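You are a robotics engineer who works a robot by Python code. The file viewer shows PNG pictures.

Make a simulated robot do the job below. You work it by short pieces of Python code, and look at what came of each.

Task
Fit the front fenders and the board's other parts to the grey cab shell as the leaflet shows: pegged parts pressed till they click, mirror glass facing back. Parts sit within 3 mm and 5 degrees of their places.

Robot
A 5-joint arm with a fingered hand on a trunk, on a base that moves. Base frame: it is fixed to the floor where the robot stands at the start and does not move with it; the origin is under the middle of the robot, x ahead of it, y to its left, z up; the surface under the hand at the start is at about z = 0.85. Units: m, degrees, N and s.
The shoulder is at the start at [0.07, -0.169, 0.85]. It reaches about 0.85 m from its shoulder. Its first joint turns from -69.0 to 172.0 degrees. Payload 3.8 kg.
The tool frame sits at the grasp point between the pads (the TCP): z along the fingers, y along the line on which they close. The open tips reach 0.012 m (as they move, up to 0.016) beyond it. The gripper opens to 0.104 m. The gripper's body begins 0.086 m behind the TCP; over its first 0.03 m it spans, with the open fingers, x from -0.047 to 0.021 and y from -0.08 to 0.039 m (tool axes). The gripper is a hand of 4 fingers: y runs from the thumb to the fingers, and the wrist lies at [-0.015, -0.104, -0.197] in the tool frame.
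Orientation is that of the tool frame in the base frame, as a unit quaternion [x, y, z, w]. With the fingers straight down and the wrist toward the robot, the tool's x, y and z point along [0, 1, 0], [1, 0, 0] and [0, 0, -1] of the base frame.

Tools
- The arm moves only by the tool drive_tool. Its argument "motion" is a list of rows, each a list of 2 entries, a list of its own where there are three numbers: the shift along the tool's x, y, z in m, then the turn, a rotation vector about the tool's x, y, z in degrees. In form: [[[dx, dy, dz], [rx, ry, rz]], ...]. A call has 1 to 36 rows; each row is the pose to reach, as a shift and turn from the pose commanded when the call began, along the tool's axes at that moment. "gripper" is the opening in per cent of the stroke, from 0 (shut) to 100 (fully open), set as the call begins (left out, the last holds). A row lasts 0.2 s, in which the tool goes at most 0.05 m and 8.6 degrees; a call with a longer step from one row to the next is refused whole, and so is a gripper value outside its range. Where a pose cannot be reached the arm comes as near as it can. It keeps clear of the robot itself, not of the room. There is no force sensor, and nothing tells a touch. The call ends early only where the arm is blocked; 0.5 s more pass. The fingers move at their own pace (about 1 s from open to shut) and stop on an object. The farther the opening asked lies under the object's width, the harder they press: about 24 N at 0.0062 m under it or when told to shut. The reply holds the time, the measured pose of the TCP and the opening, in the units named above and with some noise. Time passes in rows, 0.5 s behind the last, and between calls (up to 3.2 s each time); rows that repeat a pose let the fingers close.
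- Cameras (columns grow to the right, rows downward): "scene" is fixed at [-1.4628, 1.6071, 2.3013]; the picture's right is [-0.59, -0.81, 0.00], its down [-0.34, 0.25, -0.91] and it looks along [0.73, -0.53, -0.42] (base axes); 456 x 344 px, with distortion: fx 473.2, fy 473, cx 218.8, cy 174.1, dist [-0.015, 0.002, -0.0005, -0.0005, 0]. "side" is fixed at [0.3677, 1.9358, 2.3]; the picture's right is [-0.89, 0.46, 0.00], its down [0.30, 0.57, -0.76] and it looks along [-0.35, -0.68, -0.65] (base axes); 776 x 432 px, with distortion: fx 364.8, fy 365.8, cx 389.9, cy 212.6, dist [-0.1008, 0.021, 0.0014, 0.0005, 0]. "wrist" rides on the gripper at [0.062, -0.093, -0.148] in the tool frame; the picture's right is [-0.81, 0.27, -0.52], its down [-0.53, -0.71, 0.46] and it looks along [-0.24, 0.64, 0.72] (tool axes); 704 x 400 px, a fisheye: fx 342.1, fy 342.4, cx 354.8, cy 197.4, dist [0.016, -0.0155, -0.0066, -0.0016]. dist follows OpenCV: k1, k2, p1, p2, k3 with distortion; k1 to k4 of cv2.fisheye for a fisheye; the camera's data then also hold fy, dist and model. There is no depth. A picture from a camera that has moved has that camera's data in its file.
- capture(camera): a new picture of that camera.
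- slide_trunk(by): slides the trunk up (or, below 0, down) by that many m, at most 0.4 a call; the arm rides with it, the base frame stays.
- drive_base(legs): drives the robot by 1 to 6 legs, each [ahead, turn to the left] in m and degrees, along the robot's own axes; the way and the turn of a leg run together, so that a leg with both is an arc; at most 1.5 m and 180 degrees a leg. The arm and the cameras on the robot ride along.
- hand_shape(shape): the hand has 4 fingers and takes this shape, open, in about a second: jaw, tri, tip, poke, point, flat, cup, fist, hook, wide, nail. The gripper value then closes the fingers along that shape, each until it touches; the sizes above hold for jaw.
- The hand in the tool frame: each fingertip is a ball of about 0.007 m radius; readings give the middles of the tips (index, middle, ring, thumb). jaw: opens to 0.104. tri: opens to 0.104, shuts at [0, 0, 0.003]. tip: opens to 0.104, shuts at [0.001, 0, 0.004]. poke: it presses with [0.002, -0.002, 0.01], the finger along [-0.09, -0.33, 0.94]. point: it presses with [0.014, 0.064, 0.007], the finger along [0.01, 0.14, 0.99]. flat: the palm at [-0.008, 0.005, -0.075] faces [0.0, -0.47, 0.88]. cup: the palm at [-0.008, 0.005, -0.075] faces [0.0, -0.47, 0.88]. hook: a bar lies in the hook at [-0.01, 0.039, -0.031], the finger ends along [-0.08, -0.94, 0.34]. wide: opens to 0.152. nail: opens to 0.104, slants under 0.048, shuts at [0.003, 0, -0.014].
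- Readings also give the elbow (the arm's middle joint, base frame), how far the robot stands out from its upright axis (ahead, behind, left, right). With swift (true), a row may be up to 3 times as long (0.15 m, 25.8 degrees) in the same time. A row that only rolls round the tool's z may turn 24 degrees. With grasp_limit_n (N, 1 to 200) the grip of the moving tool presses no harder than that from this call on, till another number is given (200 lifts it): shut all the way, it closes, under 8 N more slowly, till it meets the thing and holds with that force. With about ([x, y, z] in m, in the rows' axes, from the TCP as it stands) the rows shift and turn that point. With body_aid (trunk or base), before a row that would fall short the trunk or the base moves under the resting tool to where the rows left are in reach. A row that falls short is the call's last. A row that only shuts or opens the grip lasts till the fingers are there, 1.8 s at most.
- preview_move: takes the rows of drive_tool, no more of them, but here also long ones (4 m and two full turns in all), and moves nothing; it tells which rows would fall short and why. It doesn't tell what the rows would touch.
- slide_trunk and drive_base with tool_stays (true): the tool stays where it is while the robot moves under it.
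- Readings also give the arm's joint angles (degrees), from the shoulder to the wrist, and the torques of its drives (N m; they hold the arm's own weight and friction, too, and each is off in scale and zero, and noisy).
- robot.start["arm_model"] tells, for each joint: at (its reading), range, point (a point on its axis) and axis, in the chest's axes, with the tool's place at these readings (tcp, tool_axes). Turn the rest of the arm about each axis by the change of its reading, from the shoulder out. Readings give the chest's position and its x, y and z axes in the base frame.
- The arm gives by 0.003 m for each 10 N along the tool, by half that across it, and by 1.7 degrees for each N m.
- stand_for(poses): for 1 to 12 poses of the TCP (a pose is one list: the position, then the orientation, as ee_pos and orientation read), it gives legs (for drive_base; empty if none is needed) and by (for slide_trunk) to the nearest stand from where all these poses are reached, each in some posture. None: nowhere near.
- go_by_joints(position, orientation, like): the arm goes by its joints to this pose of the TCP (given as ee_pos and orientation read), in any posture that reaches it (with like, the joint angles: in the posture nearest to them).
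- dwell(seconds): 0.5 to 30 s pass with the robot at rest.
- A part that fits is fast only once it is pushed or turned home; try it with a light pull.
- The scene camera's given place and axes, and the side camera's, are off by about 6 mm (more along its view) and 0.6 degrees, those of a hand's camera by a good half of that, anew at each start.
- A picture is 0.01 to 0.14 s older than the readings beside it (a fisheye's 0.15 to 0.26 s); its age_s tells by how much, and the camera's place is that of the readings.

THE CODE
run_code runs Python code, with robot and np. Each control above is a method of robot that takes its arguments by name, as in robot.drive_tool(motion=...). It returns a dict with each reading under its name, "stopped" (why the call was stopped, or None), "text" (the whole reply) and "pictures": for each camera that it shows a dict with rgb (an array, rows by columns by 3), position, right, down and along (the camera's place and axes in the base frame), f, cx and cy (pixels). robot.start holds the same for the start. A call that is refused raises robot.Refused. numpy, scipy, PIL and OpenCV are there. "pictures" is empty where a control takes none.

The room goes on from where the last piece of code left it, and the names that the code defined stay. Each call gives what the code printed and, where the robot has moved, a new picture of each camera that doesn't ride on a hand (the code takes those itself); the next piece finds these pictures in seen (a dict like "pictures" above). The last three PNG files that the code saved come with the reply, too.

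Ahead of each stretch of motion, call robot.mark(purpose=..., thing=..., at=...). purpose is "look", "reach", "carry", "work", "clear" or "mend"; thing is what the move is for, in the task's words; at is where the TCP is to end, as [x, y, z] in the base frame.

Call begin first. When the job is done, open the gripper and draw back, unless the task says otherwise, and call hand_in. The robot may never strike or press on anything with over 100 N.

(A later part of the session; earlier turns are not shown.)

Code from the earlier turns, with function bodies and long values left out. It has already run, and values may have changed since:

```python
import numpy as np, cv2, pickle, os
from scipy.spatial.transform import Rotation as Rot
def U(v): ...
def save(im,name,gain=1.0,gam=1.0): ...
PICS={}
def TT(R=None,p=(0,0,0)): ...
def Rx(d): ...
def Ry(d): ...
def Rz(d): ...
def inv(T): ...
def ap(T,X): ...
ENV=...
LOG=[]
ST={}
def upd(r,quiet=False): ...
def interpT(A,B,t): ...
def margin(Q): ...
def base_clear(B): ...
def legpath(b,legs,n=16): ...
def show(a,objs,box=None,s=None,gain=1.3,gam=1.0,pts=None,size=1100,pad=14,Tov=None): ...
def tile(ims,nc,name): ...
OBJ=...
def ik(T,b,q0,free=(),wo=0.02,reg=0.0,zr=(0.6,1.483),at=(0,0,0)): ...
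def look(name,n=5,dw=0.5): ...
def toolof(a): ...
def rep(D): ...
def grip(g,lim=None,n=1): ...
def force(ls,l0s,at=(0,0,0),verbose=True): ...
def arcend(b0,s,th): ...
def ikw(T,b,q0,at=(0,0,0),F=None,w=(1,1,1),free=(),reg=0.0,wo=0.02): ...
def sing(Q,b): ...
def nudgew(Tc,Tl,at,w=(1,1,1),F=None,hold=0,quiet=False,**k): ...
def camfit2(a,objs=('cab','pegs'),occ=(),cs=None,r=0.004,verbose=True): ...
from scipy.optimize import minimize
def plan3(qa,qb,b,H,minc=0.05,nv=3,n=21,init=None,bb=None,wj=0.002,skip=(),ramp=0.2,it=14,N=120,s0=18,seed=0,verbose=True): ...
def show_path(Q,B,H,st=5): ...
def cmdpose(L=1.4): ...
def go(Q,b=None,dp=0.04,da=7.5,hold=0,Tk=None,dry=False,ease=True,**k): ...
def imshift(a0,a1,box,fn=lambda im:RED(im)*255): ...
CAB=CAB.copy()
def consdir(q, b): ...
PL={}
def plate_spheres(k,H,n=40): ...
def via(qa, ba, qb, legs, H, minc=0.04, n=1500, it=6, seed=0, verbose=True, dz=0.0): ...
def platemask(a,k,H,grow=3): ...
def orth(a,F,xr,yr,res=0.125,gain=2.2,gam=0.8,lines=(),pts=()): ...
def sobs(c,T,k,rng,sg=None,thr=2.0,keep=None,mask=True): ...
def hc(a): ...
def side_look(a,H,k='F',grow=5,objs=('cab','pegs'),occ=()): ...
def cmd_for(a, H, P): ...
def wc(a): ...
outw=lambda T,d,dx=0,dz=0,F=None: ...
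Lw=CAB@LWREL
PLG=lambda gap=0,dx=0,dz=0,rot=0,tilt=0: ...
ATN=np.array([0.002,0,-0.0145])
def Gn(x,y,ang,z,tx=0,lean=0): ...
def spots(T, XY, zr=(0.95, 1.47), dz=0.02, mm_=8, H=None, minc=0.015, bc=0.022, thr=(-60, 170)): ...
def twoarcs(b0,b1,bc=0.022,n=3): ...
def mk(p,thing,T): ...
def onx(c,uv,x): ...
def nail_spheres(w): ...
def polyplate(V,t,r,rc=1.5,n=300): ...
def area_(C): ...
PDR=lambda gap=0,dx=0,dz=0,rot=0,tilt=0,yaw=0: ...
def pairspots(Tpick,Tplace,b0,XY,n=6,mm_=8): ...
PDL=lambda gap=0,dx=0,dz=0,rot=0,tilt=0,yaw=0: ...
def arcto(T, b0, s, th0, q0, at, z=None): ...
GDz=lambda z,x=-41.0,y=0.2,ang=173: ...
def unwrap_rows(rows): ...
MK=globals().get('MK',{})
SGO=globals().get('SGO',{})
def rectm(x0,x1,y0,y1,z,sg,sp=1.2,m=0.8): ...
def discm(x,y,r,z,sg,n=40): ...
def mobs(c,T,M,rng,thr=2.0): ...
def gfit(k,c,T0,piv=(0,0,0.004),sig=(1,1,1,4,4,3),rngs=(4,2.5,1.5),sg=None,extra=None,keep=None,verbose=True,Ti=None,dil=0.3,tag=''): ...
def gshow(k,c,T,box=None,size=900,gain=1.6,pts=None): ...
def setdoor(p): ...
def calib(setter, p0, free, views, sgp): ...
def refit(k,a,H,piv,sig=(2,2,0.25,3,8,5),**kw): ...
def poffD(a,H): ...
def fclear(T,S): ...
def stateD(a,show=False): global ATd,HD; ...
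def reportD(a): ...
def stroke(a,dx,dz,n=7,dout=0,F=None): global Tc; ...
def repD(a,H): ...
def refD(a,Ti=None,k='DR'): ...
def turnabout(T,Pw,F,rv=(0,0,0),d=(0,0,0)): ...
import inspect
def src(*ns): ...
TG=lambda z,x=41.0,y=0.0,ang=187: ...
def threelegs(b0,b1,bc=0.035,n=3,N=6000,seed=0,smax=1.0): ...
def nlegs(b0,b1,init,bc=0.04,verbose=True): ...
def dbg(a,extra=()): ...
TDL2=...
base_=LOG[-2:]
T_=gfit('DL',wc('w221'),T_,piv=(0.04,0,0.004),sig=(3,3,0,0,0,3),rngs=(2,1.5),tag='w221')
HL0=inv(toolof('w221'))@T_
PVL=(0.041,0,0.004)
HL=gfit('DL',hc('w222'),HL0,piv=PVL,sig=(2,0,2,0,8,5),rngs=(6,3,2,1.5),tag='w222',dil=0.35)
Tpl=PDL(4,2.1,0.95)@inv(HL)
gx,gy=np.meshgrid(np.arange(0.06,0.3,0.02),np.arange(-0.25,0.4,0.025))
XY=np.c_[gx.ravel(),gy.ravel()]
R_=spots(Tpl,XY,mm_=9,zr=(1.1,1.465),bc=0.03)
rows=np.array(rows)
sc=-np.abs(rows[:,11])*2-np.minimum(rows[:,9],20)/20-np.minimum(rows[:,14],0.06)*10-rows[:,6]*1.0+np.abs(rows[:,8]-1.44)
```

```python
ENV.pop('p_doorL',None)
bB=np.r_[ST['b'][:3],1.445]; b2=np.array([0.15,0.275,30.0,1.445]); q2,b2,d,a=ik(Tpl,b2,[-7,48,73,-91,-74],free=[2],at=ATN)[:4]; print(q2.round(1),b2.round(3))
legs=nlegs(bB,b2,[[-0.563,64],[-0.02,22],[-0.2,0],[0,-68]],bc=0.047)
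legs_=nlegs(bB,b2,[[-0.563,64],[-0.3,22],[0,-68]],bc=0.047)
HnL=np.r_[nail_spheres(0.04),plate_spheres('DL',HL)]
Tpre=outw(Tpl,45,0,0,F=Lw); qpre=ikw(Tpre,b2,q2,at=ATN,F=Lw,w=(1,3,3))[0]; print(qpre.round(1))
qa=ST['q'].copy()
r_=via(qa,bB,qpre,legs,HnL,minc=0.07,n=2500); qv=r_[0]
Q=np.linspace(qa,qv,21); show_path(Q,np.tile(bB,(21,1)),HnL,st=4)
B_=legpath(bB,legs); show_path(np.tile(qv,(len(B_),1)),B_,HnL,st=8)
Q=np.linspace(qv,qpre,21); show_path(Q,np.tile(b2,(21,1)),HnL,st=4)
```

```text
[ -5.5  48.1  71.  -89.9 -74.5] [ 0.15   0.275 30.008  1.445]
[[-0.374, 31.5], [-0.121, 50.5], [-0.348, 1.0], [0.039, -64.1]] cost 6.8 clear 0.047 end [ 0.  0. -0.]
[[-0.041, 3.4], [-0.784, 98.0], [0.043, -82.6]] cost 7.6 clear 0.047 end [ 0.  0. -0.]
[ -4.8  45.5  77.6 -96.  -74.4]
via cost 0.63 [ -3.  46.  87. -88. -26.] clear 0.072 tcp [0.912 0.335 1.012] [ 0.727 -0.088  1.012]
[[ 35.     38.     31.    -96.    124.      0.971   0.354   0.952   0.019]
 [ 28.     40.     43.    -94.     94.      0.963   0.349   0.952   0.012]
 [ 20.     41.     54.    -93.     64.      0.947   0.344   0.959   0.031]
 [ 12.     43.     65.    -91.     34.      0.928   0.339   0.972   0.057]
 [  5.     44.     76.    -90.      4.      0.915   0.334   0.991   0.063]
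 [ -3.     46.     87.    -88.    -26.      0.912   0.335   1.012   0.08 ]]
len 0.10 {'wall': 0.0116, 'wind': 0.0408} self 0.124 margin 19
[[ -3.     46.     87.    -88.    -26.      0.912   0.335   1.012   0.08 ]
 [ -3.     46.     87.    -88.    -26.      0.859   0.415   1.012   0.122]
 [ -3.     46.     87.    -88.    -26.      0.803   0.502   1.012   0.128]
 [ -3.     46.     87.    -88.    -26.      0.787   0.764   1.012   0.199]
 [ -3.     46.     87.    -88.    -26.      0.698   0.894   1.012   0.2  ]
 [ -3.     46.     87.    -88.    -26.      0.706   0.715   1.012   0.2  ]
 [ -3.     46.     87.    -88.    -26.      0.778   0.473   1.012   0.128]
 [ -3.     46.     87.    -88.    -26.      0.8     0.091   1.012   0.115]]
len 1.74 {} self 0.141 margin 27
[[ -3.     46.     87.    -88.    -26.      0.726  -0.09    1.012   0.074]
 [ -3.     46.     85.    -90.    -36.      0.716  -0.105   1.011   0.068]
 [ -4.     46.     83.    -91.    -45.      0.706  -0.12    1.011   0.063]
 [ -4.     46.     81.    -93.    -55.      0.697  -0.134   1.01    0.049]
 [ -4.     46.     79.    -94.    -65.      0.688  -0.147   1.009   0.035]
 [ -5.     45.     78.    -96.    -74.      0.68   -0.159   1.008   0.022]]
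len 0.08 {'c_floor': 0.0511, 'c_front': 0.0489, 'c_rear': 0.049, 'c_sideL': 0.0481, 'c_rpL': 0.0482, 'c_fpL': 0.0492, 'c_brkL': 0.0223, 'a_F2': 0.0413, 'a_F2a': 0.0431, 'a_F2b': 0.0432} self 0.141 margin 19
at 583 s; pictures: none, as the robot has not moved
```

```python
def nlegs(b0,b1,init,bc=0.06,verbose=True,ramp=0.06):
    init=np.array(init,float); n=len(init)
    def un(x): L=x.reshape(n,2)*[1,50]; return L
    def endp(x):
        b_=np.array(b0,float)
        for s,T in un(x): b_=np.r_[arcend(b_,np.array([s]),np.array([T]))[0],b_[3]]
        return np.r_[b_[:2]-b1[:2],(b_[2]-b1[2])/60]
    ca=base_clear(np.array([b0]))[0]-0.008; cb=base_clear(np.array([b1]))[0]-0.02
    def con(x):
        B=legpath(b0,un(x).tolist()); need=np.minimum(bc,np.minimum(ca+ramp*np.linalg.norm(B[:,:2]-b0[:2],axis=1),max(cb,0.03)+ramp*np.linalg.norm(B[:,:2]-b1[:2],axis=1))); return 10*(base_clear(B)-need)
    r=minimize(lambda x:(np.sqrt(un(x)[:,0]**2+1e-4).sum()/0.25+np.sqrt(un(x)[:,1]**2+4).sum()/45),(init/[1,50]).ravel(),method='SLSQP',constraints=[dict(type='eq',fun=endp),dict(type='ineq',fun=con)],options=dict(maxiter=80))
    L=[[round(float(s),3),round(float(T),1)] for s,T in un(r.x)]
    if verbose: print(L,'cost %.1f'%r.fun,'clear',base_clear(legpath(b0,L))[::4].round(3),'end',endp(r.x).round(4))
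    return L
legs=nlegs(bB,b2,[[-0.374,31.5],[-0.121,50.5],[-0.348,1.0],[0.039,-64.1]],bc=0.065)
Qv=plan3(qa,qv,bB,HnL,minc=0.045,nv=2,n=25,ramp=0.35); show_path(Qv,np.tile(bB,(len(Qv),1)),HnL,st=4)
B_=legpath(bB,legs); show_path(np.tile(qv,(len(B_),1)),B_,HnL,st=8)
```

```text
[[-0.169, -5.0], [-0.402, 91.8], [-0.304, 0.9], [0.023, -68.9]] cost 7.3 clear [0.049 0.054 0.051 0.049 0.065 0.098 0.115 0.076 0.055 0.054 0.052 0.051 0.041 0.052 0.075 0.06 ] end [-0. -0. -0.]
plan cost 0.49 len 0.12 (direct 0.09) minclear 0.019 mid 0.045 margin 19 self 0.124
[[ 35.     38.     31.    -96.    124.      0.971   0.354   0.952   0.019]
 [ 24.     40.     45.    -95.    114.      0.953   0.331   0.949   0.033]
 [ 16.     42.     55.    -94.    102.      0.941   0.323   0.952   0.045]
 [ 10.     44.     64.    -93.     87.      0.931   0.323   0.958   0.056]
 [  6.     45.     70.    -91.     72.      0.925   0.327   0.965   0.063]
 [  3.     46.     75.    -90.     55.      0.92    0.33    0.974   0.067]
 [  1.     46.     78.    -89.     38.      0.918   0.331   0.984   0.072]
 [  0.     47.     81.    -88.     21.      0.917   0.331   0.994   0.075]
 [ -0.     47.     83.    -88.      4.      0.917   0.33    1.003   0.076]
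 [ -1.     46.     85.    -88.    -12.      0.916   0.331   1.01    0.077]
 [ -3.     46.     87.    -88.    -26.      0.912   0.335   1.012   0.08 ]]
len 0.12 {'wall': 0.0188, 'wind': 0.0418} self 0.124 margin 19
[[ -3.     46.     87.    -88.    -26.      0.912   0.335   1.012   0.08 ]
 [ -3.     46.     87.    -88.    -26.      0.798   0.3     1.012   0.109]
 [ -3.     46.     87.    -88.    -26.      0.728   0.314   1.012   0.11 ]
 [ -3.     46.     87.    -88.    -26.      0.806   0.699   1.012   0.185]
 [ -3.     46.     87.    -88.    -26.      0.655   0.914   1.012   0.2  ]
 [ -3.     46.     87.    -88.    -26.      0.675   0.758   1.012   0.2  ]
 [ -3.     46.     87.    -88.    -26.      0.769   0.524   1.012   0.129]
 [ -3.     46.     87.    -88.    -26.      0.806   0.106   1.012   0.113]]
len 2.08 {} self 0.141 margin 27
at 583 s; pictures: none, as the robot has not moved
```

```python
upd(robot.slide_trunk(by=round(1.445-ST['b'][3],3)),True); Tc=cmdpose(); ST['bb']=ST['b'].copy()
Tc=go(Qv,ST['b'].copy(),Tk=Tc)
upd(robot.drive_base(legs=[[-0.563,64.1],[-0.023,22.7]]))
bA=ST['b'].copy(); print(base_clear(bA[None])); print(twoarcs(bA,b2,bc=0.04))
legs=nlegs(bA,b2,[[-0.2,0],[0,-68]],bc=0.05)
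look('w223'); HL=gfit('DL',hc('w223'),HL0,piv=PVL,sig=(2,0,2,0,8,5),rngs=(6,3,2,1.5),tag='w223',dil=0.35,Ti=HL); save(gshow('DL',hc('w223'),HL),'a.png')
```

```text
rows 24 t 589.9 None q [ -2.9  45.8  86.8 -88.2 -25.9] w 0.0372 tq [ 5.55 12.15  6.23  0.29  0.05] err [-0.16 -1.06  0.18] []
t 594.7 stop None tcp [0.6422, 0.877, 1.0152] q [ -3.   45.9  86.9 -88.  -26.1] b [ 0.0922  0.4729 98.7257  1.446 ] w 0.0371 tq [ 6.07 12.15  5.88  0.1   0.04]
    cut short : leg 1
[0.0689]
[(3.31, [[-0.244, 0.0], [0.051, -68.7]], 0.054), (3.35, [[-0.249, -2.0], [0.058, -66.7]], 0.058), (3.35, [[-0.239, 2.0], [0.044, -70.7]], 0.05)]
[[-0.244, 0.0], [0.051, -68.7]] cost 2.8 clear [0.069 0.068 0.067 0.065 0.061 0.055 0.077 0.069] end [ 0. -0. -0.]
 gfit w223 n 155 42 med 0.15 0.19 d [-0.17  0.8  -2.33 -0.16] dil [0.47 0.04] sd [0.21 0.3  0.15 0.15]
at 595 s; pictures: scene, side, a.png
```

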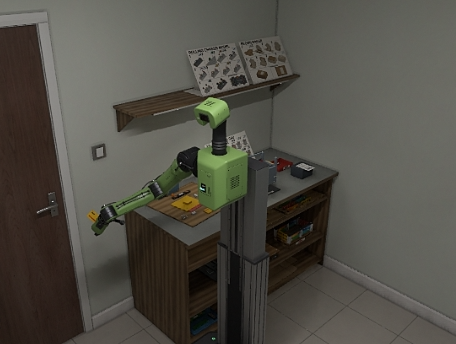

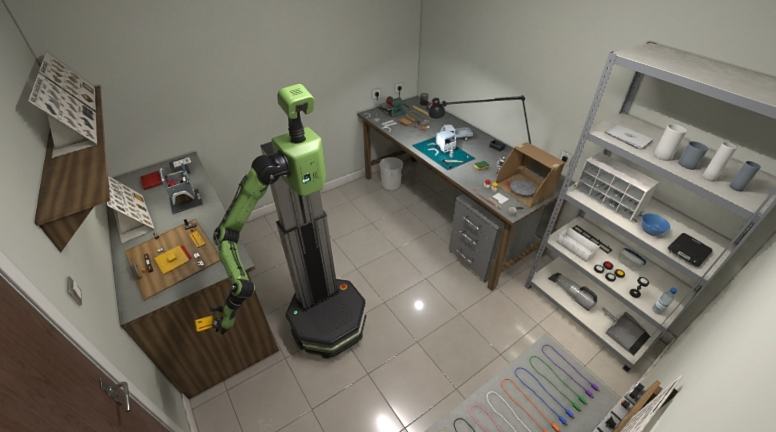

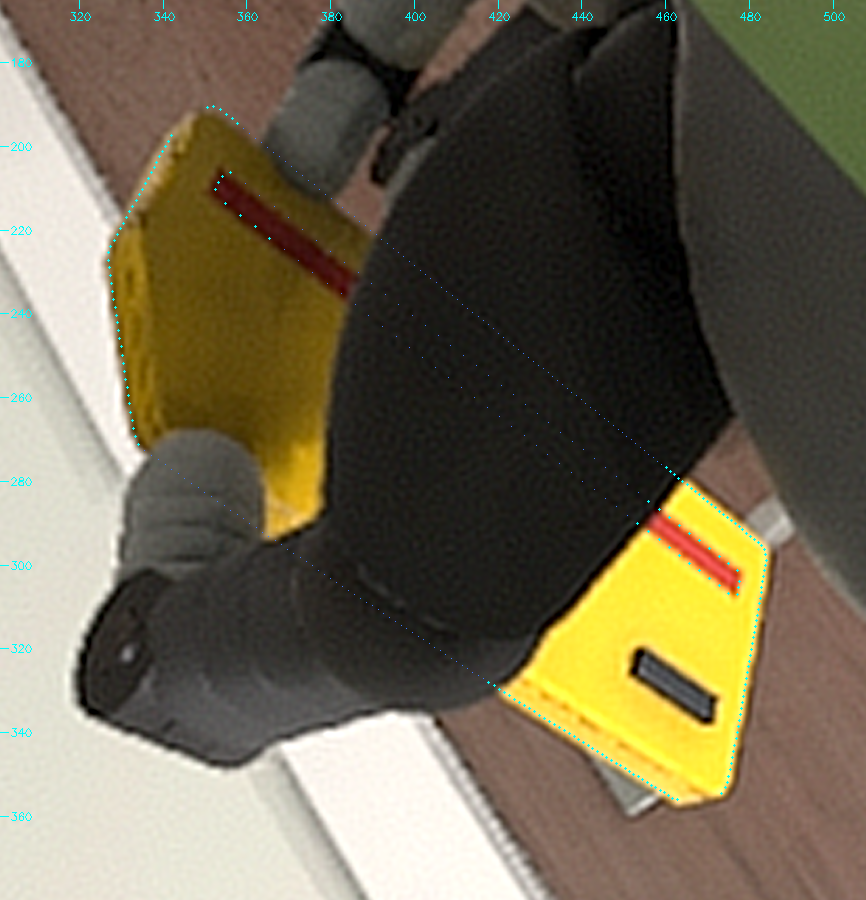

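```python
legs=[[-0.249,-2.0],[0.058,-66.7]]
B_=legpath(bA,legs); show_path(np.tile(ST['q'],(len(B_),1)),B_,HnL,st=4)
upd(robot.drive_base(legs=legs)); b2=ST['b'].copy()
Tpl=PDL(4,2.1,0.95)@inv(HL)
q2,b2n,d,a=ik(Tpl,b2,q2,free=[3],at=ATN)[:4]; print(q2.round(1),b2n.round(3),d,a); print(ikw(Tpl,b2,q2,at=ATN,F=Lw,w=(1,3,3)))
look('w224'); save(PICS['w224']['rgb'],'a.png',gain=1.5)
```

```text
[[ -3.     46.     87.    -88.    -26.      0.642   0.877   1.014   0.2  ]
 [ -3.     46.     87.    -88.    -26.      0.655   0.807   1.014   0.2  ]
 [ -3.     46.     87.    -88.    -26.      0.668   0.736   1.014   0.2  ]
 [ -3.     46.     87.    -88.    -26.      0.68    0.665   1.014   0.182]
 [ -3.     46.     87.    -88.    -26.      0.717   0.57    1.014   0.14 ]
 [ -3.     46.     87.    -88.    -26.      0.794   0.388   1.014   0.125]
 [ -3.     46.     87.    -88.    -26.      0.813   0.192   1.014   0.1  ]
 [ -3.     46.     87.    -88.    -26.      0.77   -0.001   1.014   0.091]]
len 1.01 {} self 0.141 margin 27
t 599.8 stop None tcp [0.7254, -0.0966, 1.014] q [ -3.   45.9  86.9 -88.  -26. ] b [ 0.151   0.2726 29.6951  1.4472] w 0.0374 tq [ 6.65 11.77  5.88  0.01  0.02]
[ -6.7  48.4  73.  -89.7 -73.9] [ 0.151  0.273 29.695  1.443] 4.154074181055224e-13 2.282340060941083e-14
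(array([ -6.428 ,  48.014 ,  72.2978, -89.0556, -74.0412]), array([ 0.151 ,  0.2726, 29.6951,  1.4472]), np.float64(0.00028101621608530344), array([-0.4082,  0.0028, -0.0025]))
at 600 s; pictures: scene, side, a.png
```

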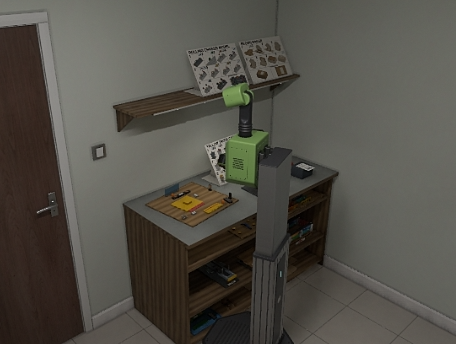

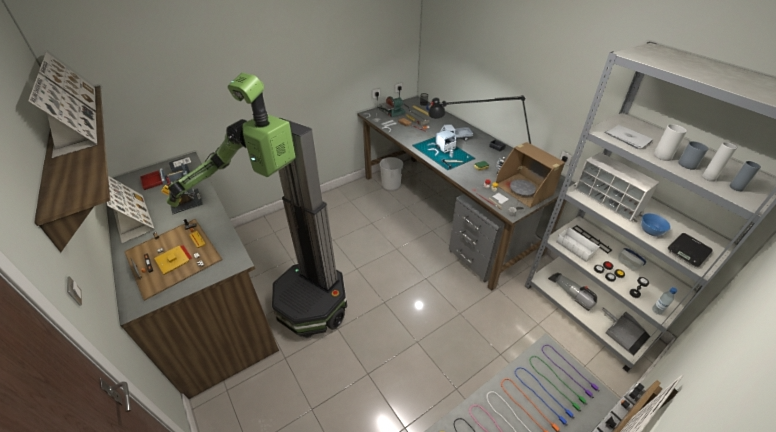

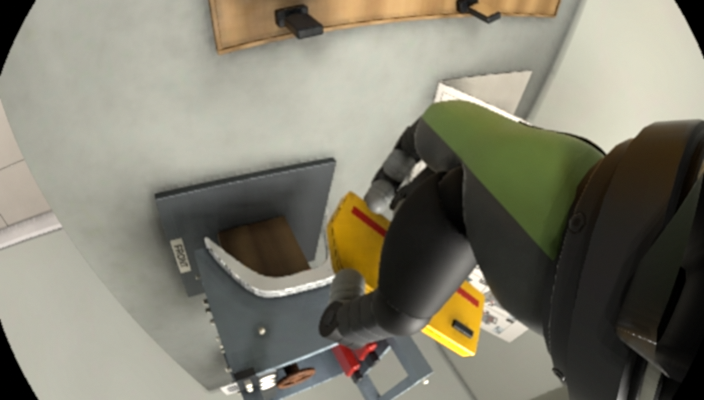

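```python
Tc=cmdpose(); ST['bb']=ST['b'].copy()
PICS['w224']['mask']=PICS['w224']['mask']*(1-platemask('w224','DL',HL,5)); camfit2('w224',['cab','pegs','F2'])
Tpre=outw(Tpl,31,0,0,F=Lw); qpre=ikw(Tpre,b2,q2,at=ATN,F=Lw,w=(1,3,3))[0]
Q=np.linspace(ST['q'],qpre,15); show_path(Q,np.tile(b2,(15,1)),HnL,st=7)
Tc=go(Q,b2,Tk=Tc); side_look('w225',HL,k='DL',objs=('cab','pegs','F2'))
HrefL=HL0.copy()
def refL(a,Ti=None,sig=(2,0,2,0,8,5)):
    T0_=HrefL; Ti=T0_ if Ti is None else Ti; A=TT(None,PVL); c=hc(a); best=None
    for yw,rl in ((0,0),(3,0),(-3,0),(3,2),(0,2),(0,-2),(3,-2)):
        T=Ti@A@TT(Ry(yw)@Rz(rl),[0,0,0])@inv(A); o=sobs(c,T,'DL',3,SGO['DL']); m=mobs(c,T,MK['DL'][0],3); sc=len(o['w'])+(len(m['w']) if m else 0)
        if best is None or sc>best[0]*1.05: best=(sc,T)
    return gfit('DL',c,T0_,piv=PVL,sig=sig,rngs=(6,3,2,1.5),tag=a,Ti=best[1],dil=0.5)
XFL=np.array([0.0359,-0.00525,0]); XRL=np.array([-0.0298,0.00635,0]); PFL=np.array([0.038,0.0267,0]); PRL=np.array([-0.0277,0.0383,0])
def repL(a,H):
    P=inv(Lw)@toolof(a)@H; o=(ap(P,XFL)-PFL)*1000,(ap(P,XRL)-PRL)*1000,np.degrees(Rot.from_matrix(P[:3,:3]).as_rotvec())
    print(a,'front',o[0].round(2),'rear',o[1].round(2),'deg',o[2].round(2),'cmd-cam',((Tc[:3,3]-toolof(a)[:3,3])@Lw[:3,:3]*1000).round(1)); return o
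HL=refL('w225',HL); repL('w225',HL)
tile([show('w224',['cab','pegs','F2'],size=900),show('w225',['cab','pegs','F2'],size=900)],2,'a.png'); save(gshow('DL',hc('w225'),HL),'b.png')
```

```text
cam w224 coarse 0.63 [-1.7  0.2  0.8 -1.6 -0.7  0.8] [414, 260, 18]
[[ -3.     46.     87.    -88.    -26.      0.725  -0.096   1.015   0.068]
 [ -4.     46.     82.    -91.    -50.      0.702  -0.137   1.012   0.047]
 [ -6.     46.     77.    -93.    -74.      0.681  -0.174   1.009   0.012]]
len 0.09 {'seatB': 0.0596, 'c_floor': 0.0357, 'c_front': 0.0332, 'c_rear': 0.0356, 'c_sideL': 0.0327, 'c_rpL': 0.0345, 'c_fpL': 0.0343, 'c_brkL': 0.0121, 'seatBb': 0.0598, 'dash': 0.0515, 'a_wheel': 0.0567, 'a_F2': 0.026, 'a_F2a': 0.0284, 'a_F2b': 0.0302} self 0.141 margin 22
rows 9 t 602.7 None q [ -5.9  46.3  77.  -93.7 -74. ] w 0.0374 tq [ 4.64 13.34  4.83 -0.01  0.  ] err [ 0.47 -0.59 -0.46] []
cam w225 coarse 0.65 [-0.5 -1.  -0.1 -1.1  0.9 -0.3] [702, 237, 4]
 gfit w225 n 157 61 med 0.22 0.35 d [ 0.07 -0.1  -1.13  0.18] dil [0.08 0.12] sd [0.11 0.11 0.12 0.11]
w225 front [ 0.82 -0.43 33.46] rear [ 0.74 -0.94 34.29] deg [-2.25  1.12  0.46] cmd-cam [-0.7  0.   1. ]
at 603 s; pictures: scene, side, a.png, b.png
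```

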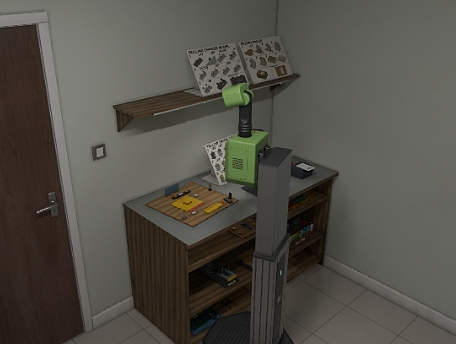

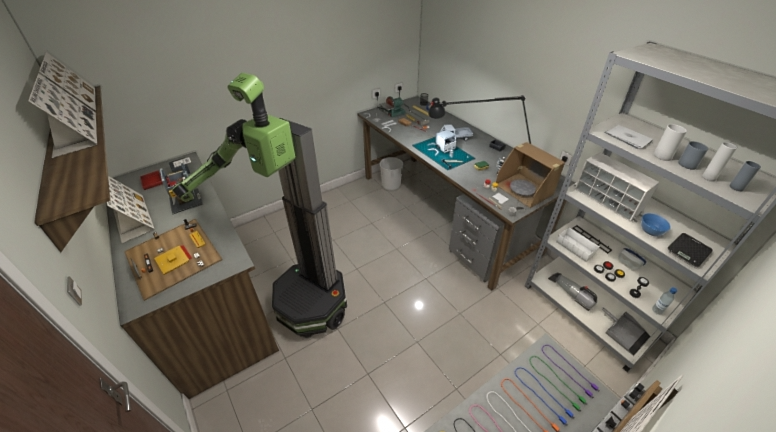

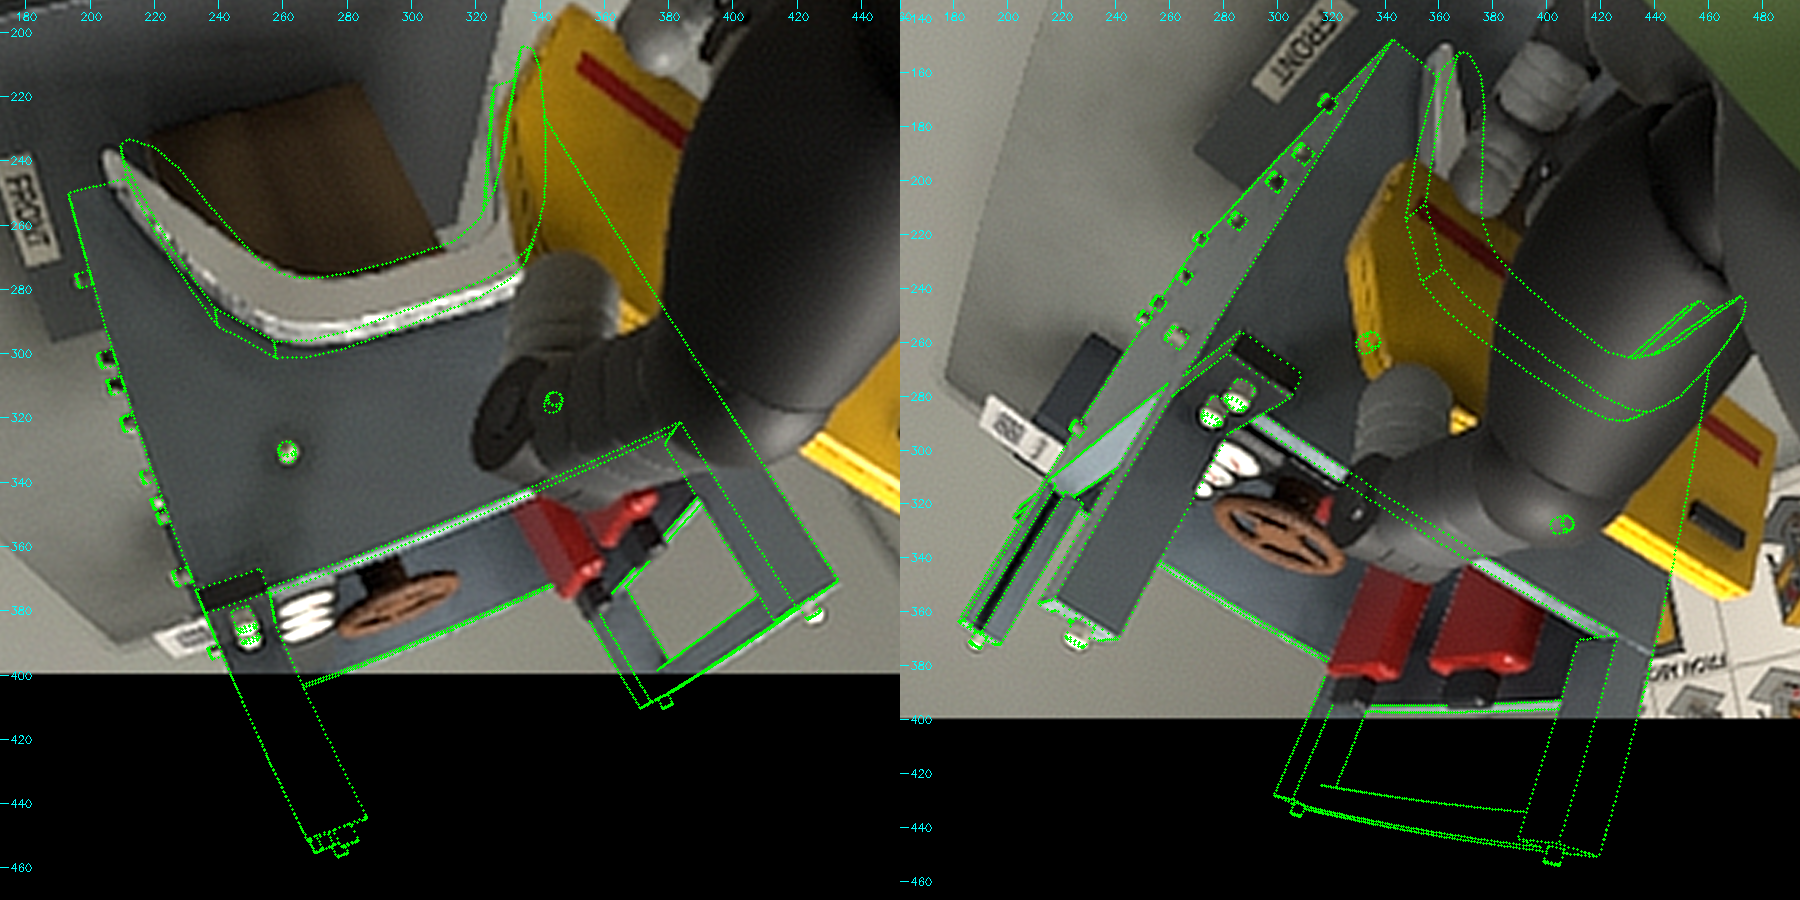

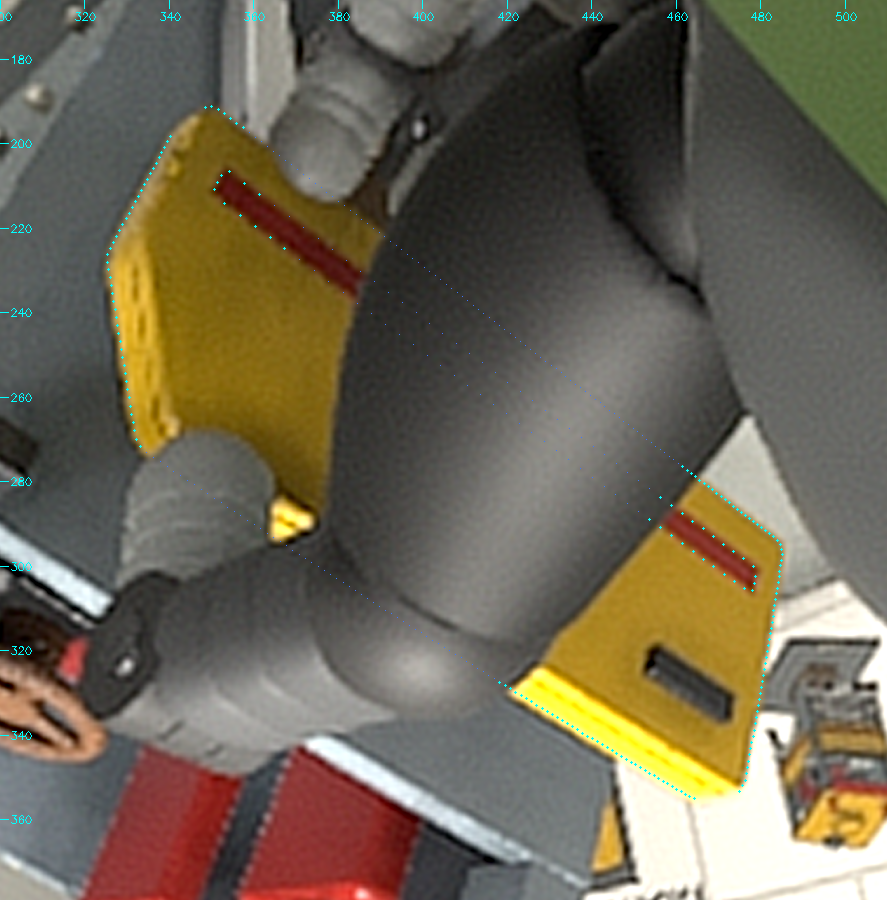

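```python
for a in ('w224','w225'): camfit2(a,['cab','pegs'])
repL('w225',HL)
Tpl0=PDL(0,2.1,0.95)@inv(HL); S_=nail_spheres(0.04); Pw_=ap(inv(Lw)@Tpl0,S_[:,:3])*1000; k_=(Pw_[:,2]-S_[:,3]*1000<11); print(np.c_[Pw_,S_[:,3]*1000][k_].round(1))
circs=[]
for P,r in zip(Pw_[k_],S_[k_,3]*1000):
    rr=r if P[2]<9 else np.sqrt(max(r*r-(P[2]-9)**2,0)); circs.append(np.c_[P[0]+rr*np.cos(np.linspace(0,6.28,24)),P[1]+rr*np.sin(np.linspace(0,6.28,24))])
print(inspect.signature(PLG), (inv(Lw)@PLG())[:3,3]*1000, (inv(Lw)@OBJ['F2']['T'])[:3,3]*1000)
CG=PL['G'][0]; CGw=ap(inv(Lw)@PLG(),np.c_[CG,np.zeros(len(CG))]/1000)[:,:2]*1000
tile([orth('w224',Lw@TT(None,[0,0,0.009]),(-20,80),(-50,60),res=0.125,gain=1.6,lines=circs+[CGw]),orth('w224',Lw@TT(None,[0,0,0.0043]),(20,60),(10,50),res=0.05,gain=1.6,pts=[(38,26.7)])],2,'a.png')
```

```text
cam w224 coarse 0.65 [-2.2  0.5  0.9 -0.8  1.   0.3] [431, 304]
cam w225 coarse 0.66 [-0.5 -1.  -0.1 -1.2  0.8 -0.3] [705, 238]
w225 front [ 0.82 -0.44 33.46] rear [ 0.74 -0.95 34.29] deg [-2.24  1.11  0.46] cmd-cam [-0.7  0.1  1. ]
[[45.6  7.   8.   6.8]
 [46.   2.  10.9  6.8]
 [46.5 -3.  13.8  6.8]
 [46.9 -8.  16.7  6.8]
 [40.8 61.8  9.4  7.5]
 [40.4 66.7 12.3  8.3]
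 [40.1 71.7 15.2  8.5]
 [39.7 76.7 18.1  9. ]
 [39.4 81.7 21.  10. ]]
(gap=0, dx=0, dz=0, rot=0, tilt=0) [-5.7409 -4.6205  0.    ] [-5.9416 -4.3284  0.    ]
at 603 s; pictures: a.png
```

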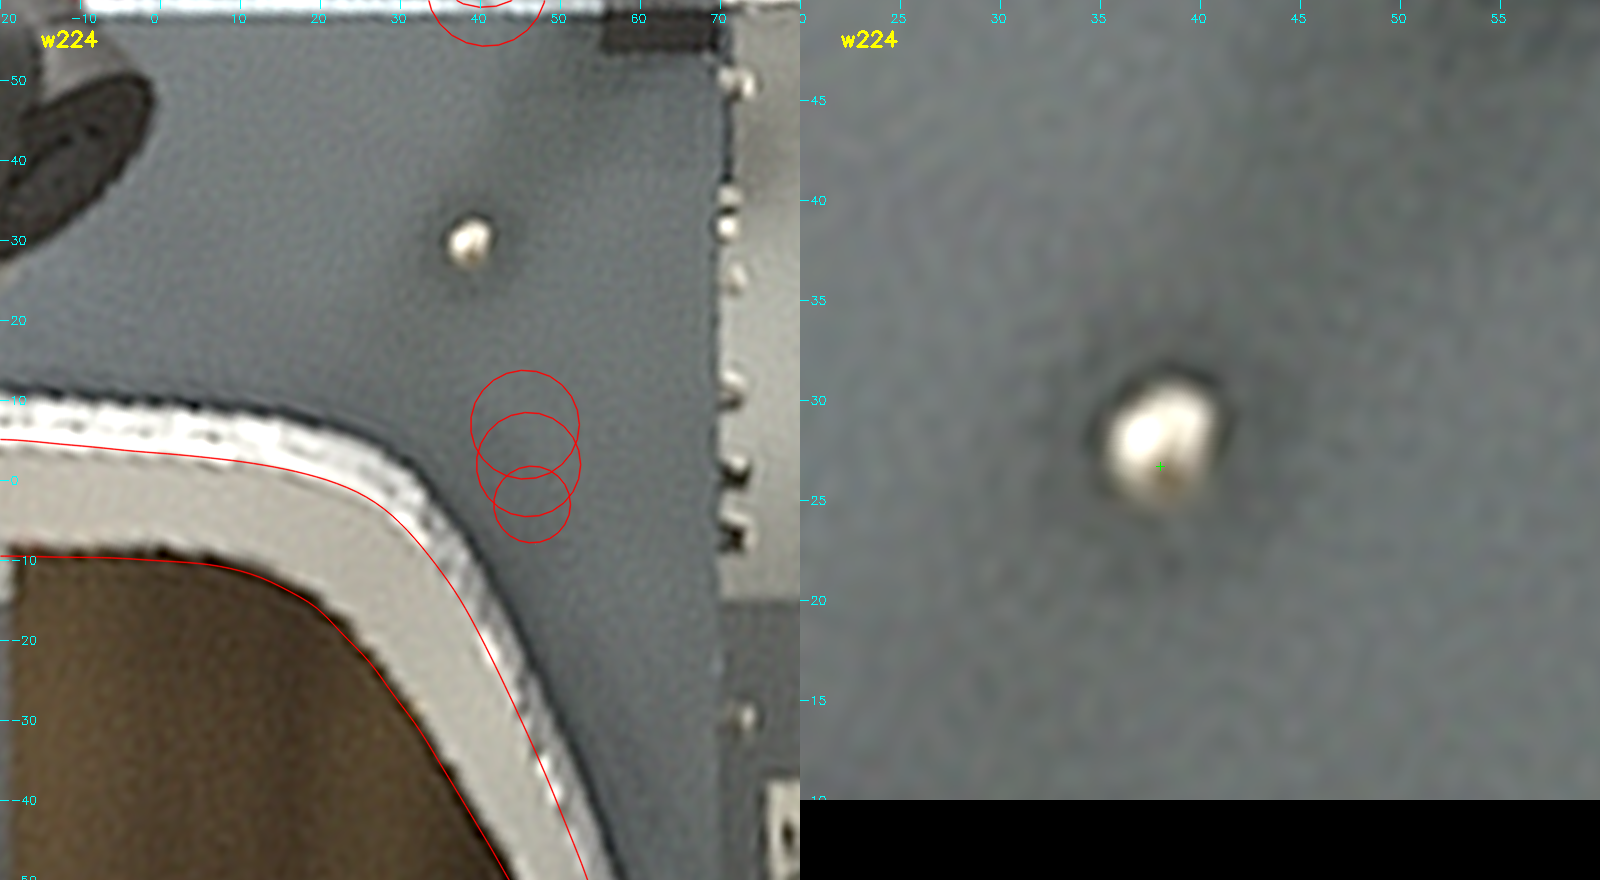

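```python
def PLh(gap,dx=0,dz=0,rot=0,yaw=0,tilt=0): return Lw@TT(None,PFL+np.array([dx,dz,gap])/1000)@TT(Rx(tilt)@Ry(yaw)@Rz(rot),[0,0,0])@TT(None,-XFL)
ATl=ap(HL,XFL)
Tt=cmd_for('w225',HL,PLh(8.5,0.4,0.6,0,0.8)); Tk=Tc.copy()
Tc=nudgew(Tc,[interpT(Tk,Tt,t) for t in (0.3,0.6,0.85,1.0)],ATl,w=(1,3,3),F=Lw)
def stateL(a,f=True):
    global HL,ATl
    side_look(a,HL,k='DL'); HL=refL(a,HL); ATl=ap(HL,XFL); o=repL(a,HL)
    if f: print('   F (Lw)',(Lw[:3,:3].T@CAB[:3,:3]@force(LOG[-2:],base_,ATl,verbose=False)).round(1))
    return o
o=stateL('w226',f=False); base_=LOG[-2:]
tile([show('w226',['cab','pegs'],size=900),gshow('DL',hc('w226'),HL)],2,'a.png')
```

```text
end q [ -6.3  47.8  73.3 -90.  -73.5] mm 0.00 deg [-0.64  0.01 -0.  ]
nudge t 604.4 None w 0.0374 tq [ 4.57 13.37  5.13 -0.1  -0.03] []
cam w226 coarse 0.68 [-0.8 -1.4  0.6 -0.6 -0.1 -0.7] [693, 241]
 gfit w226 n 156 59 med 0.32 0.45 d [-0.19 -0.03 -1.43  0.49] dil [0.47 0.15] sd [0.15 0.12 0.15 0.15]
w226 front [-1.3   1.5   8.55] rear [-1.36  1.14  9.19] deg [-0.63  0.66  0.32] cmd-cam [ 0.8 -0.9  1. ]
at 605 s; pictures: scene, side, a.png
```

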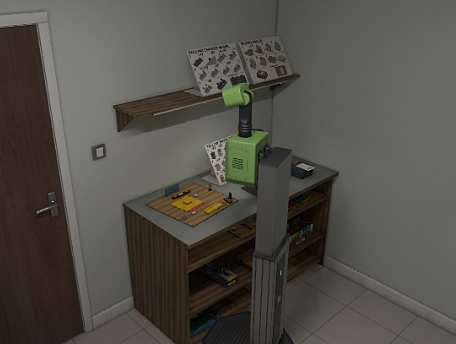

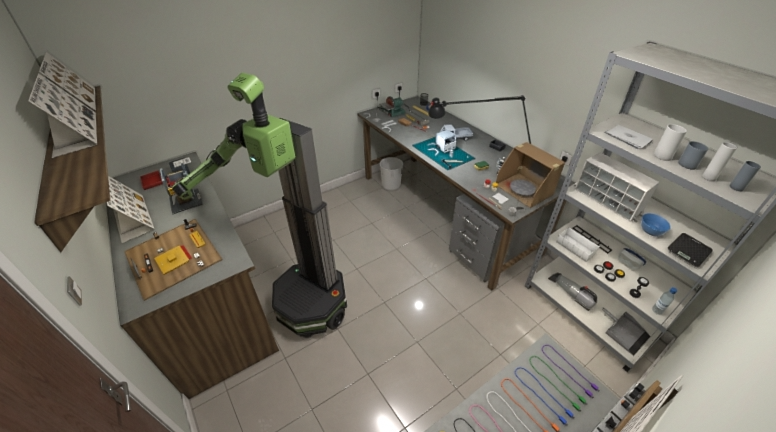

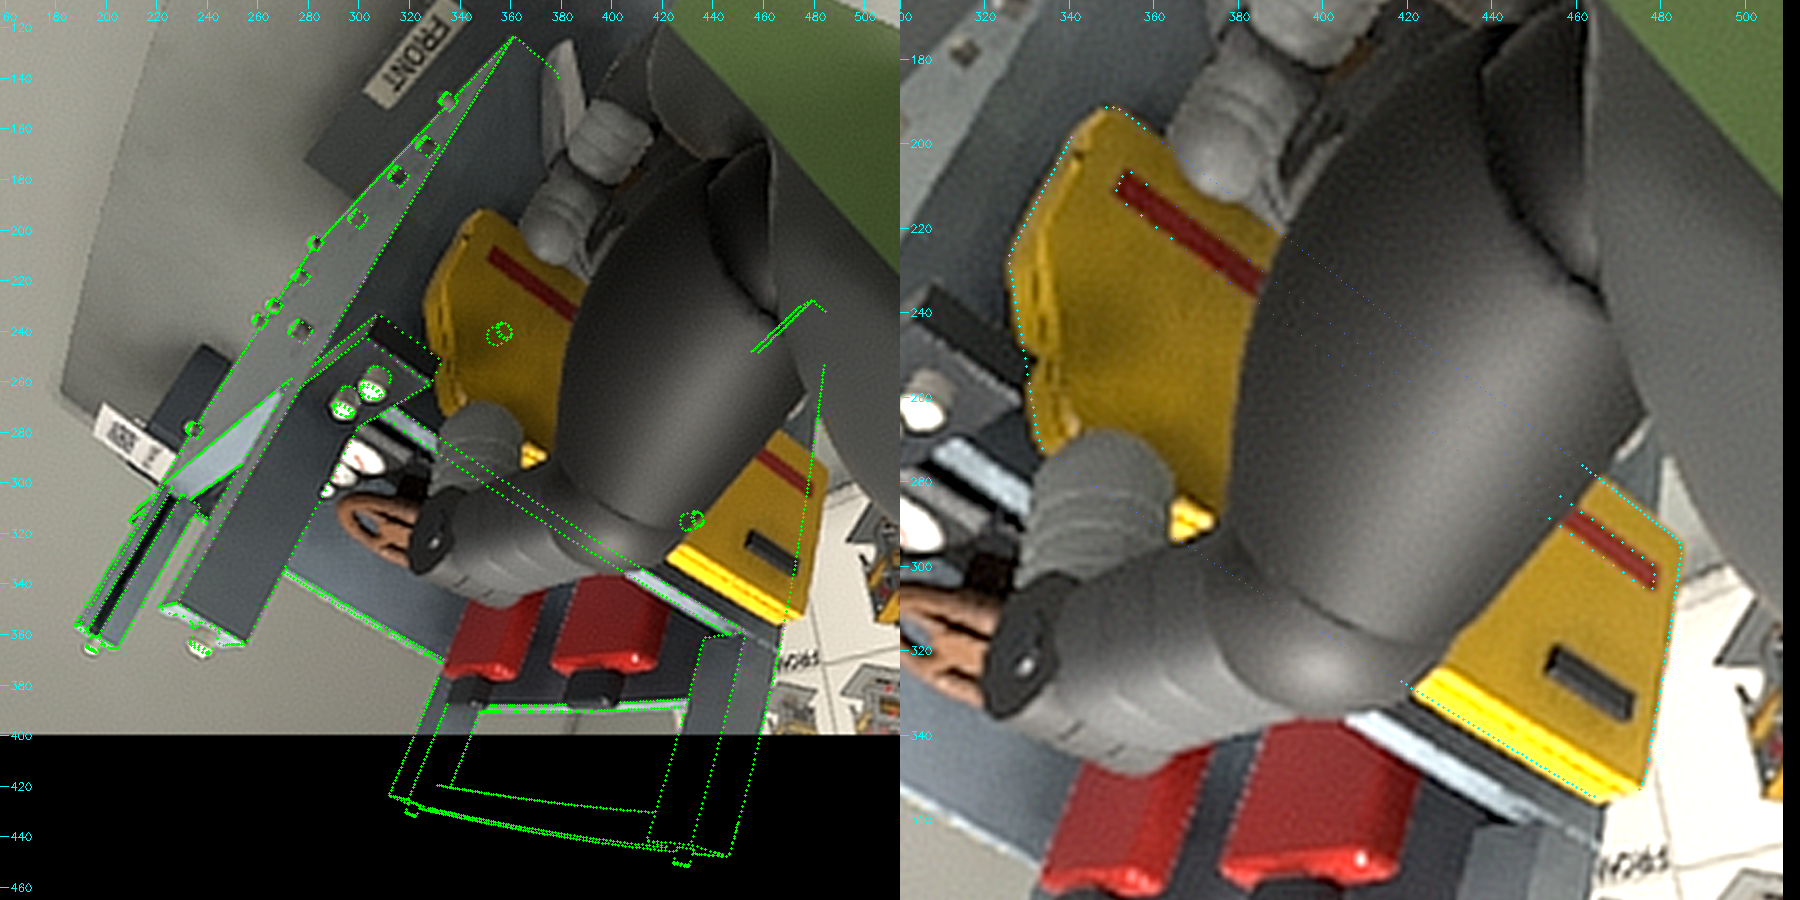

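```python
Tk=Tc.copy(); T1_=turnabout(Tk,ap(toolof('w226'),ATl),Lw,rv=(0,0,-0.3),d=(1.6,-1.0,-1.5))
Tc=nudgew(Tc,[T1_,outw(T1_,-1.3,F=Lw),outw(T1_,-2.6,F=Lw)],ATl,w=(1,3,3),F=Lw)
o=stateL('w227')
print(imshift('w226','w227',(335,200,375,260)),imshift('w226','w227',(445,290,480,345)))
```

```text
end q [ -6.8  48.   73.  -89.3 -72.9] mm 0.00 deg [ 0.28 -0.    0.  ]
nudge t 605.9 None w 0.0374 tq [ 4.46 14.08  4.75 -0.15 -0.04] []
cam w227 coarse 0.64 [-1.4  0.5 -0.6 -0.2  1.1 -3.1] [700, 219]
 gfit w227 n 148 59 med 0.31 0.47 d [-0.24 -0.02 -1.49  0.54] dil [0.5  0.19] sd [0.14 0.13 0.16 0.14]
w227 front [ 0.51 -0.12  4.39] rear [ 0.53 -0.04  5.07] deg [-0.37  0.65 -0.07] cmd-cam [ 0.6 -0.3  1.1]
   F (Lw) [0.1 0.3 0.3]
(array([0.2, 0.1]), 0.99) (array([-0., -0.]), 1.0)
at 606 s; pictures: scene, side
```

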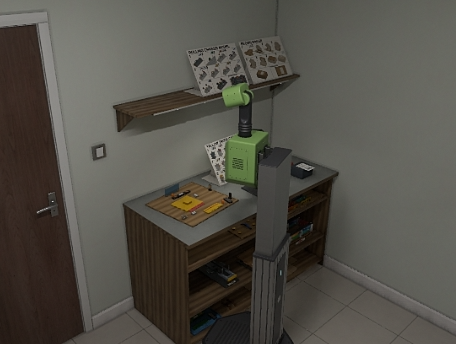

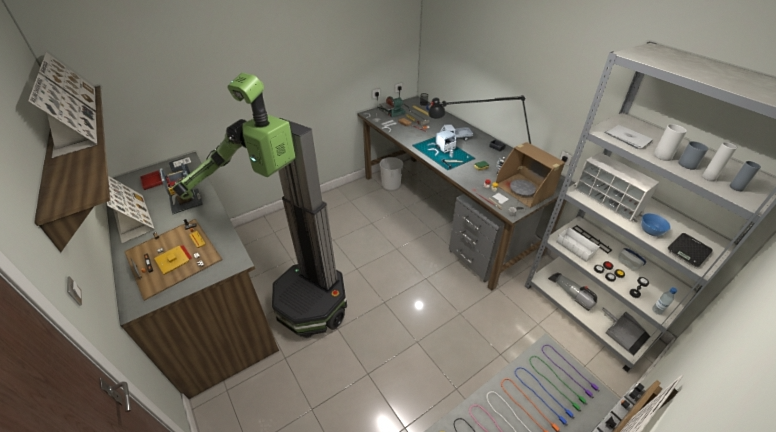

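```python
Tk=Tc.copy()
Tc=nudgew(Tc,[outw(Tk,-1.0,-0.2,0.1,F=Lw),outw(Tk,-2.2,-0.2,0.1,F=Lw)],ATl,w=(1,3,3),F=Lw)
o=stateL('w228')
print(imshift('w227','w228',(335,200,375,260)),imshift('w227','w228',(445,290,480,345)))
```

```text
end q [ -6.8  48.1  72.6 -88.9 -73. ] mm 0.00 deg [ 0.12 -0.    0.  ]
nudge t 607.3 None w 0.0374 tq [ 3.04 14.04  3.67 -0.35  0.05] []
cam w228 coarse 0.65 [-0.9  0.4 -0.9 -0.1  1.3  0.6] [713, 214]
 gfit w228 n 144 62 med 0.36 0.53 d [-0.62 -0.12 -0.8   0.88] dil [0.61 0.23] sd [0.16 0.13 0.17 0.15]
w228 front [-0.19 -0.46  3.02] rear [-0.22 -0.74  4.52] deg [-0.31  1.36  0.25] cmd-cam [0.7 0.2 0.3]
   F (Lw) [ 1.4 -0.8 -2.1]
(array([-0.1, -0. ]), 0.99) (array([ 1.6, -0.8]), 1.0)
at 608 s; pictures: scene, side
```

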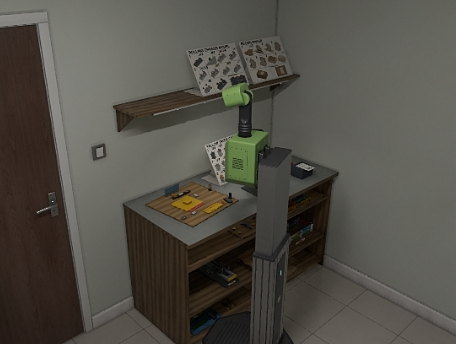

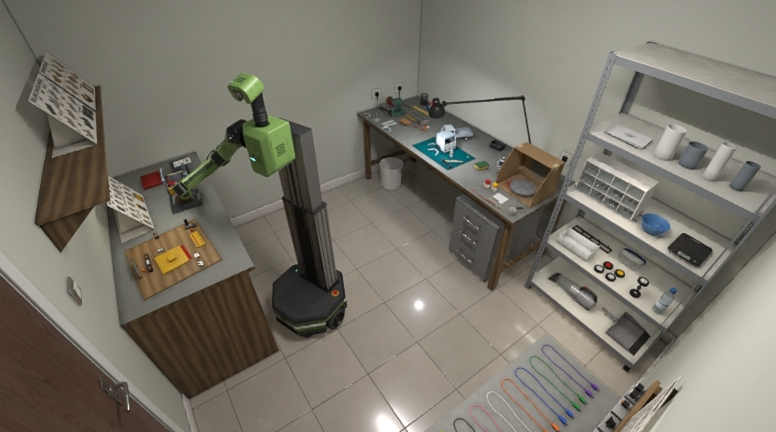

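```python
Tk=Tc.copy(); Pp=ap(toolof('w228'),ATl)
L=[turnabout(Tk,Pp,Lw,rv=(0,-0.5*i,-0.3*i),d=(0.05*i,0.1*i,-0.15*i)) for i in range(1,5)]
Tc=nudgew(Tc,L,ATl,w=(1,3,3),F=Lw)
o=stateL('w229')
print(imshift('w228','w229',(335,200,375,260)),imshift('w228','w229',(445,290,480,345)))
```

```text
end q [ -5.8  47.9  71.6 -89.4 -71.5] mm 0.00 deg [ 0. -0.  0.]
nudge t 609.0 None w 0.0372 tq [ 3.47 13.9   3.08 -0.73  0.12] []
cam w229 coarse 0.64 [-0.5  0.2 -0.7 -0.7  2.4  0. ] [699, 222]
 gfit w229 n 135 63 med 0.30 0.49 d [-0.95 -0.11 -0.13  1.49] dil [0.82 0.2 ] sd [0.17 0.13 0.18 0.16]
w229 front [-0.32 -0.15  2.89] rear [-0.23  0.34  2.92] deg [-0.34  0.09 -0.43] cmd-cam [ 0.7  0.2 -0.1]
   F (Lw) [ 2.5 -0.3 -2.2]
(array([-0. ,  0.2]), 1.0) (array([ 1.8, -1.3]), 1.0)
at 609 s; pictures: scene, side
```

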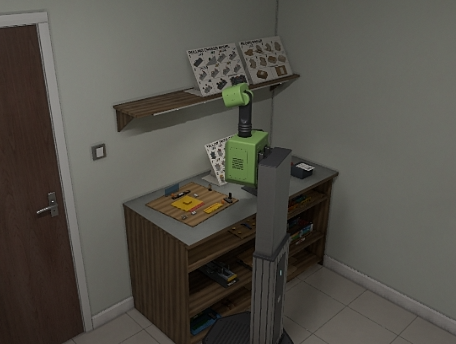

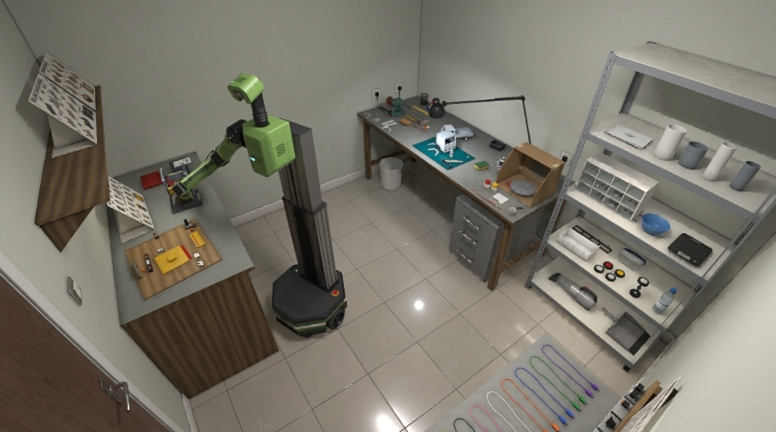

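```python
Tk=Tc.copy(); Pp=ap(toolof('w229'),ATl)
L=[turnabout(Tk,Pp,Lw,rv=(0,-0.1*i,0.15*i),d=(-0.1*i,-0.33*i,-0.25*i)) for i in range(1,5)]
Tc=nudgew(Tc,L,ATl,w=(1,3,3),F=Lw)
o=stateL('w230')
print(imshift('w229','w230',(335,200,375,260)),imshift('w229','w230',(445,290,480,345)))
```

```text
end q [ -5.   47.7  70.4 -89.3 -72.2] mm 0.00 deg [-0.19  0.   -0.  ]
nudge t 610.4 None w 0.0369 tq [ 3.3  11.71  3.7  -0.06  0.03] []
cam w230 coarse 0.65 [-1.7  0.4 -0.2 -0.2 -0.4 -0.4] [705, 200]
 gfit w230 n 132 65 med 0.33 0.56 d [-0.57 -0.42  1.51  0.93] dil [0.61 0.17] sd [0.17 0.12 0.18 0.18]
w230 front [-0.28 -0.46  1.25] rear [-0.14  0.24  2.58] deg [-0.36  1.23 -0.61] cmd-cam [ 0.4 -0.7  0.4]
   F (Lw) [ 1.1 -3.8 -0.5]
(array([-0.7,  0.2]), 0.99) (array([ 1.1, -0.7]), 0.99)
at 611 s; pictures: scene, side
```

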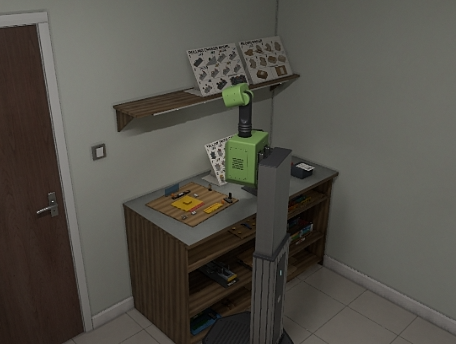

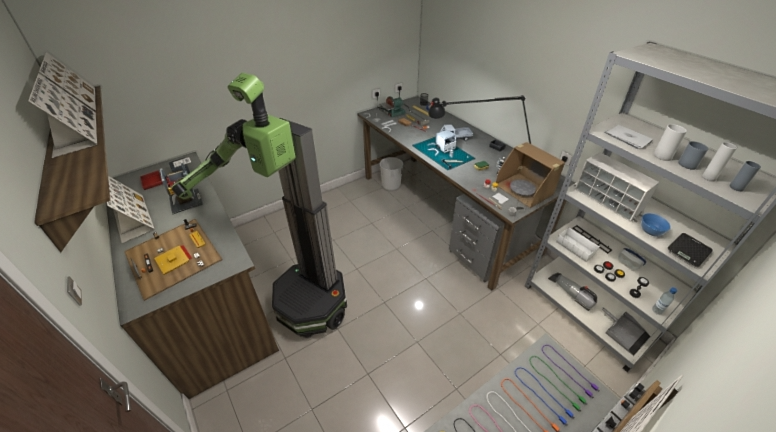

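```python
Tk=Tc.copy(); Pp=ap(toolof('w230'),ATl)
L=[turnabout(Tk,Pp,Lw,rv=(0,-0.5*i,0.25*i),d=(0,0.08*i,-0.1*i)) for i in range(1,6)]
Tc=nudgew(Tc,L,ATl,w=(1,3,3),F=Lw)
o=stateL('w231')
print(imshift('w230','w231',(335,200,375,260)),imshift('w230','w231',(445,290,480,345)))
save(gshow('DL',hc('w231'),HL),'a.png')
```

```text
end q [ -2.2  47.2  67.5 -90.7 -73.4] mm 0.00 deg [-0.33  0.   -0.01]
nudge t 612.2 None w 0.0368 tq [ 3.69 13.39  3.7  -0.61  0.08] []
cam w231 coarse 0.62 [-0.4 -0.9 -0.7 -2.2  0.9 -1.4] [648, 219]
 gfit w231 n 127 66 med 0.33 0.50 d [ 0.34 -0.43  4.31  0.33] dil [0.48 0.16] sd [0.15 0.1  0.18 0.17]
w231 front [-0.12 -0.45  0.86] rear [-0.12 -0.62  2.58] deg [-0.59  1.6   0.15] cmd-cam [ 0.9 -0.3  0.5]
   F (Lw) [ 2.2  0.2 -0.3]
(array([-1.5, -1. ]), 0.99) (array([ 1.7, -2.6]), 0.99)
at 613 s; pictures: scene, side, a.png
```

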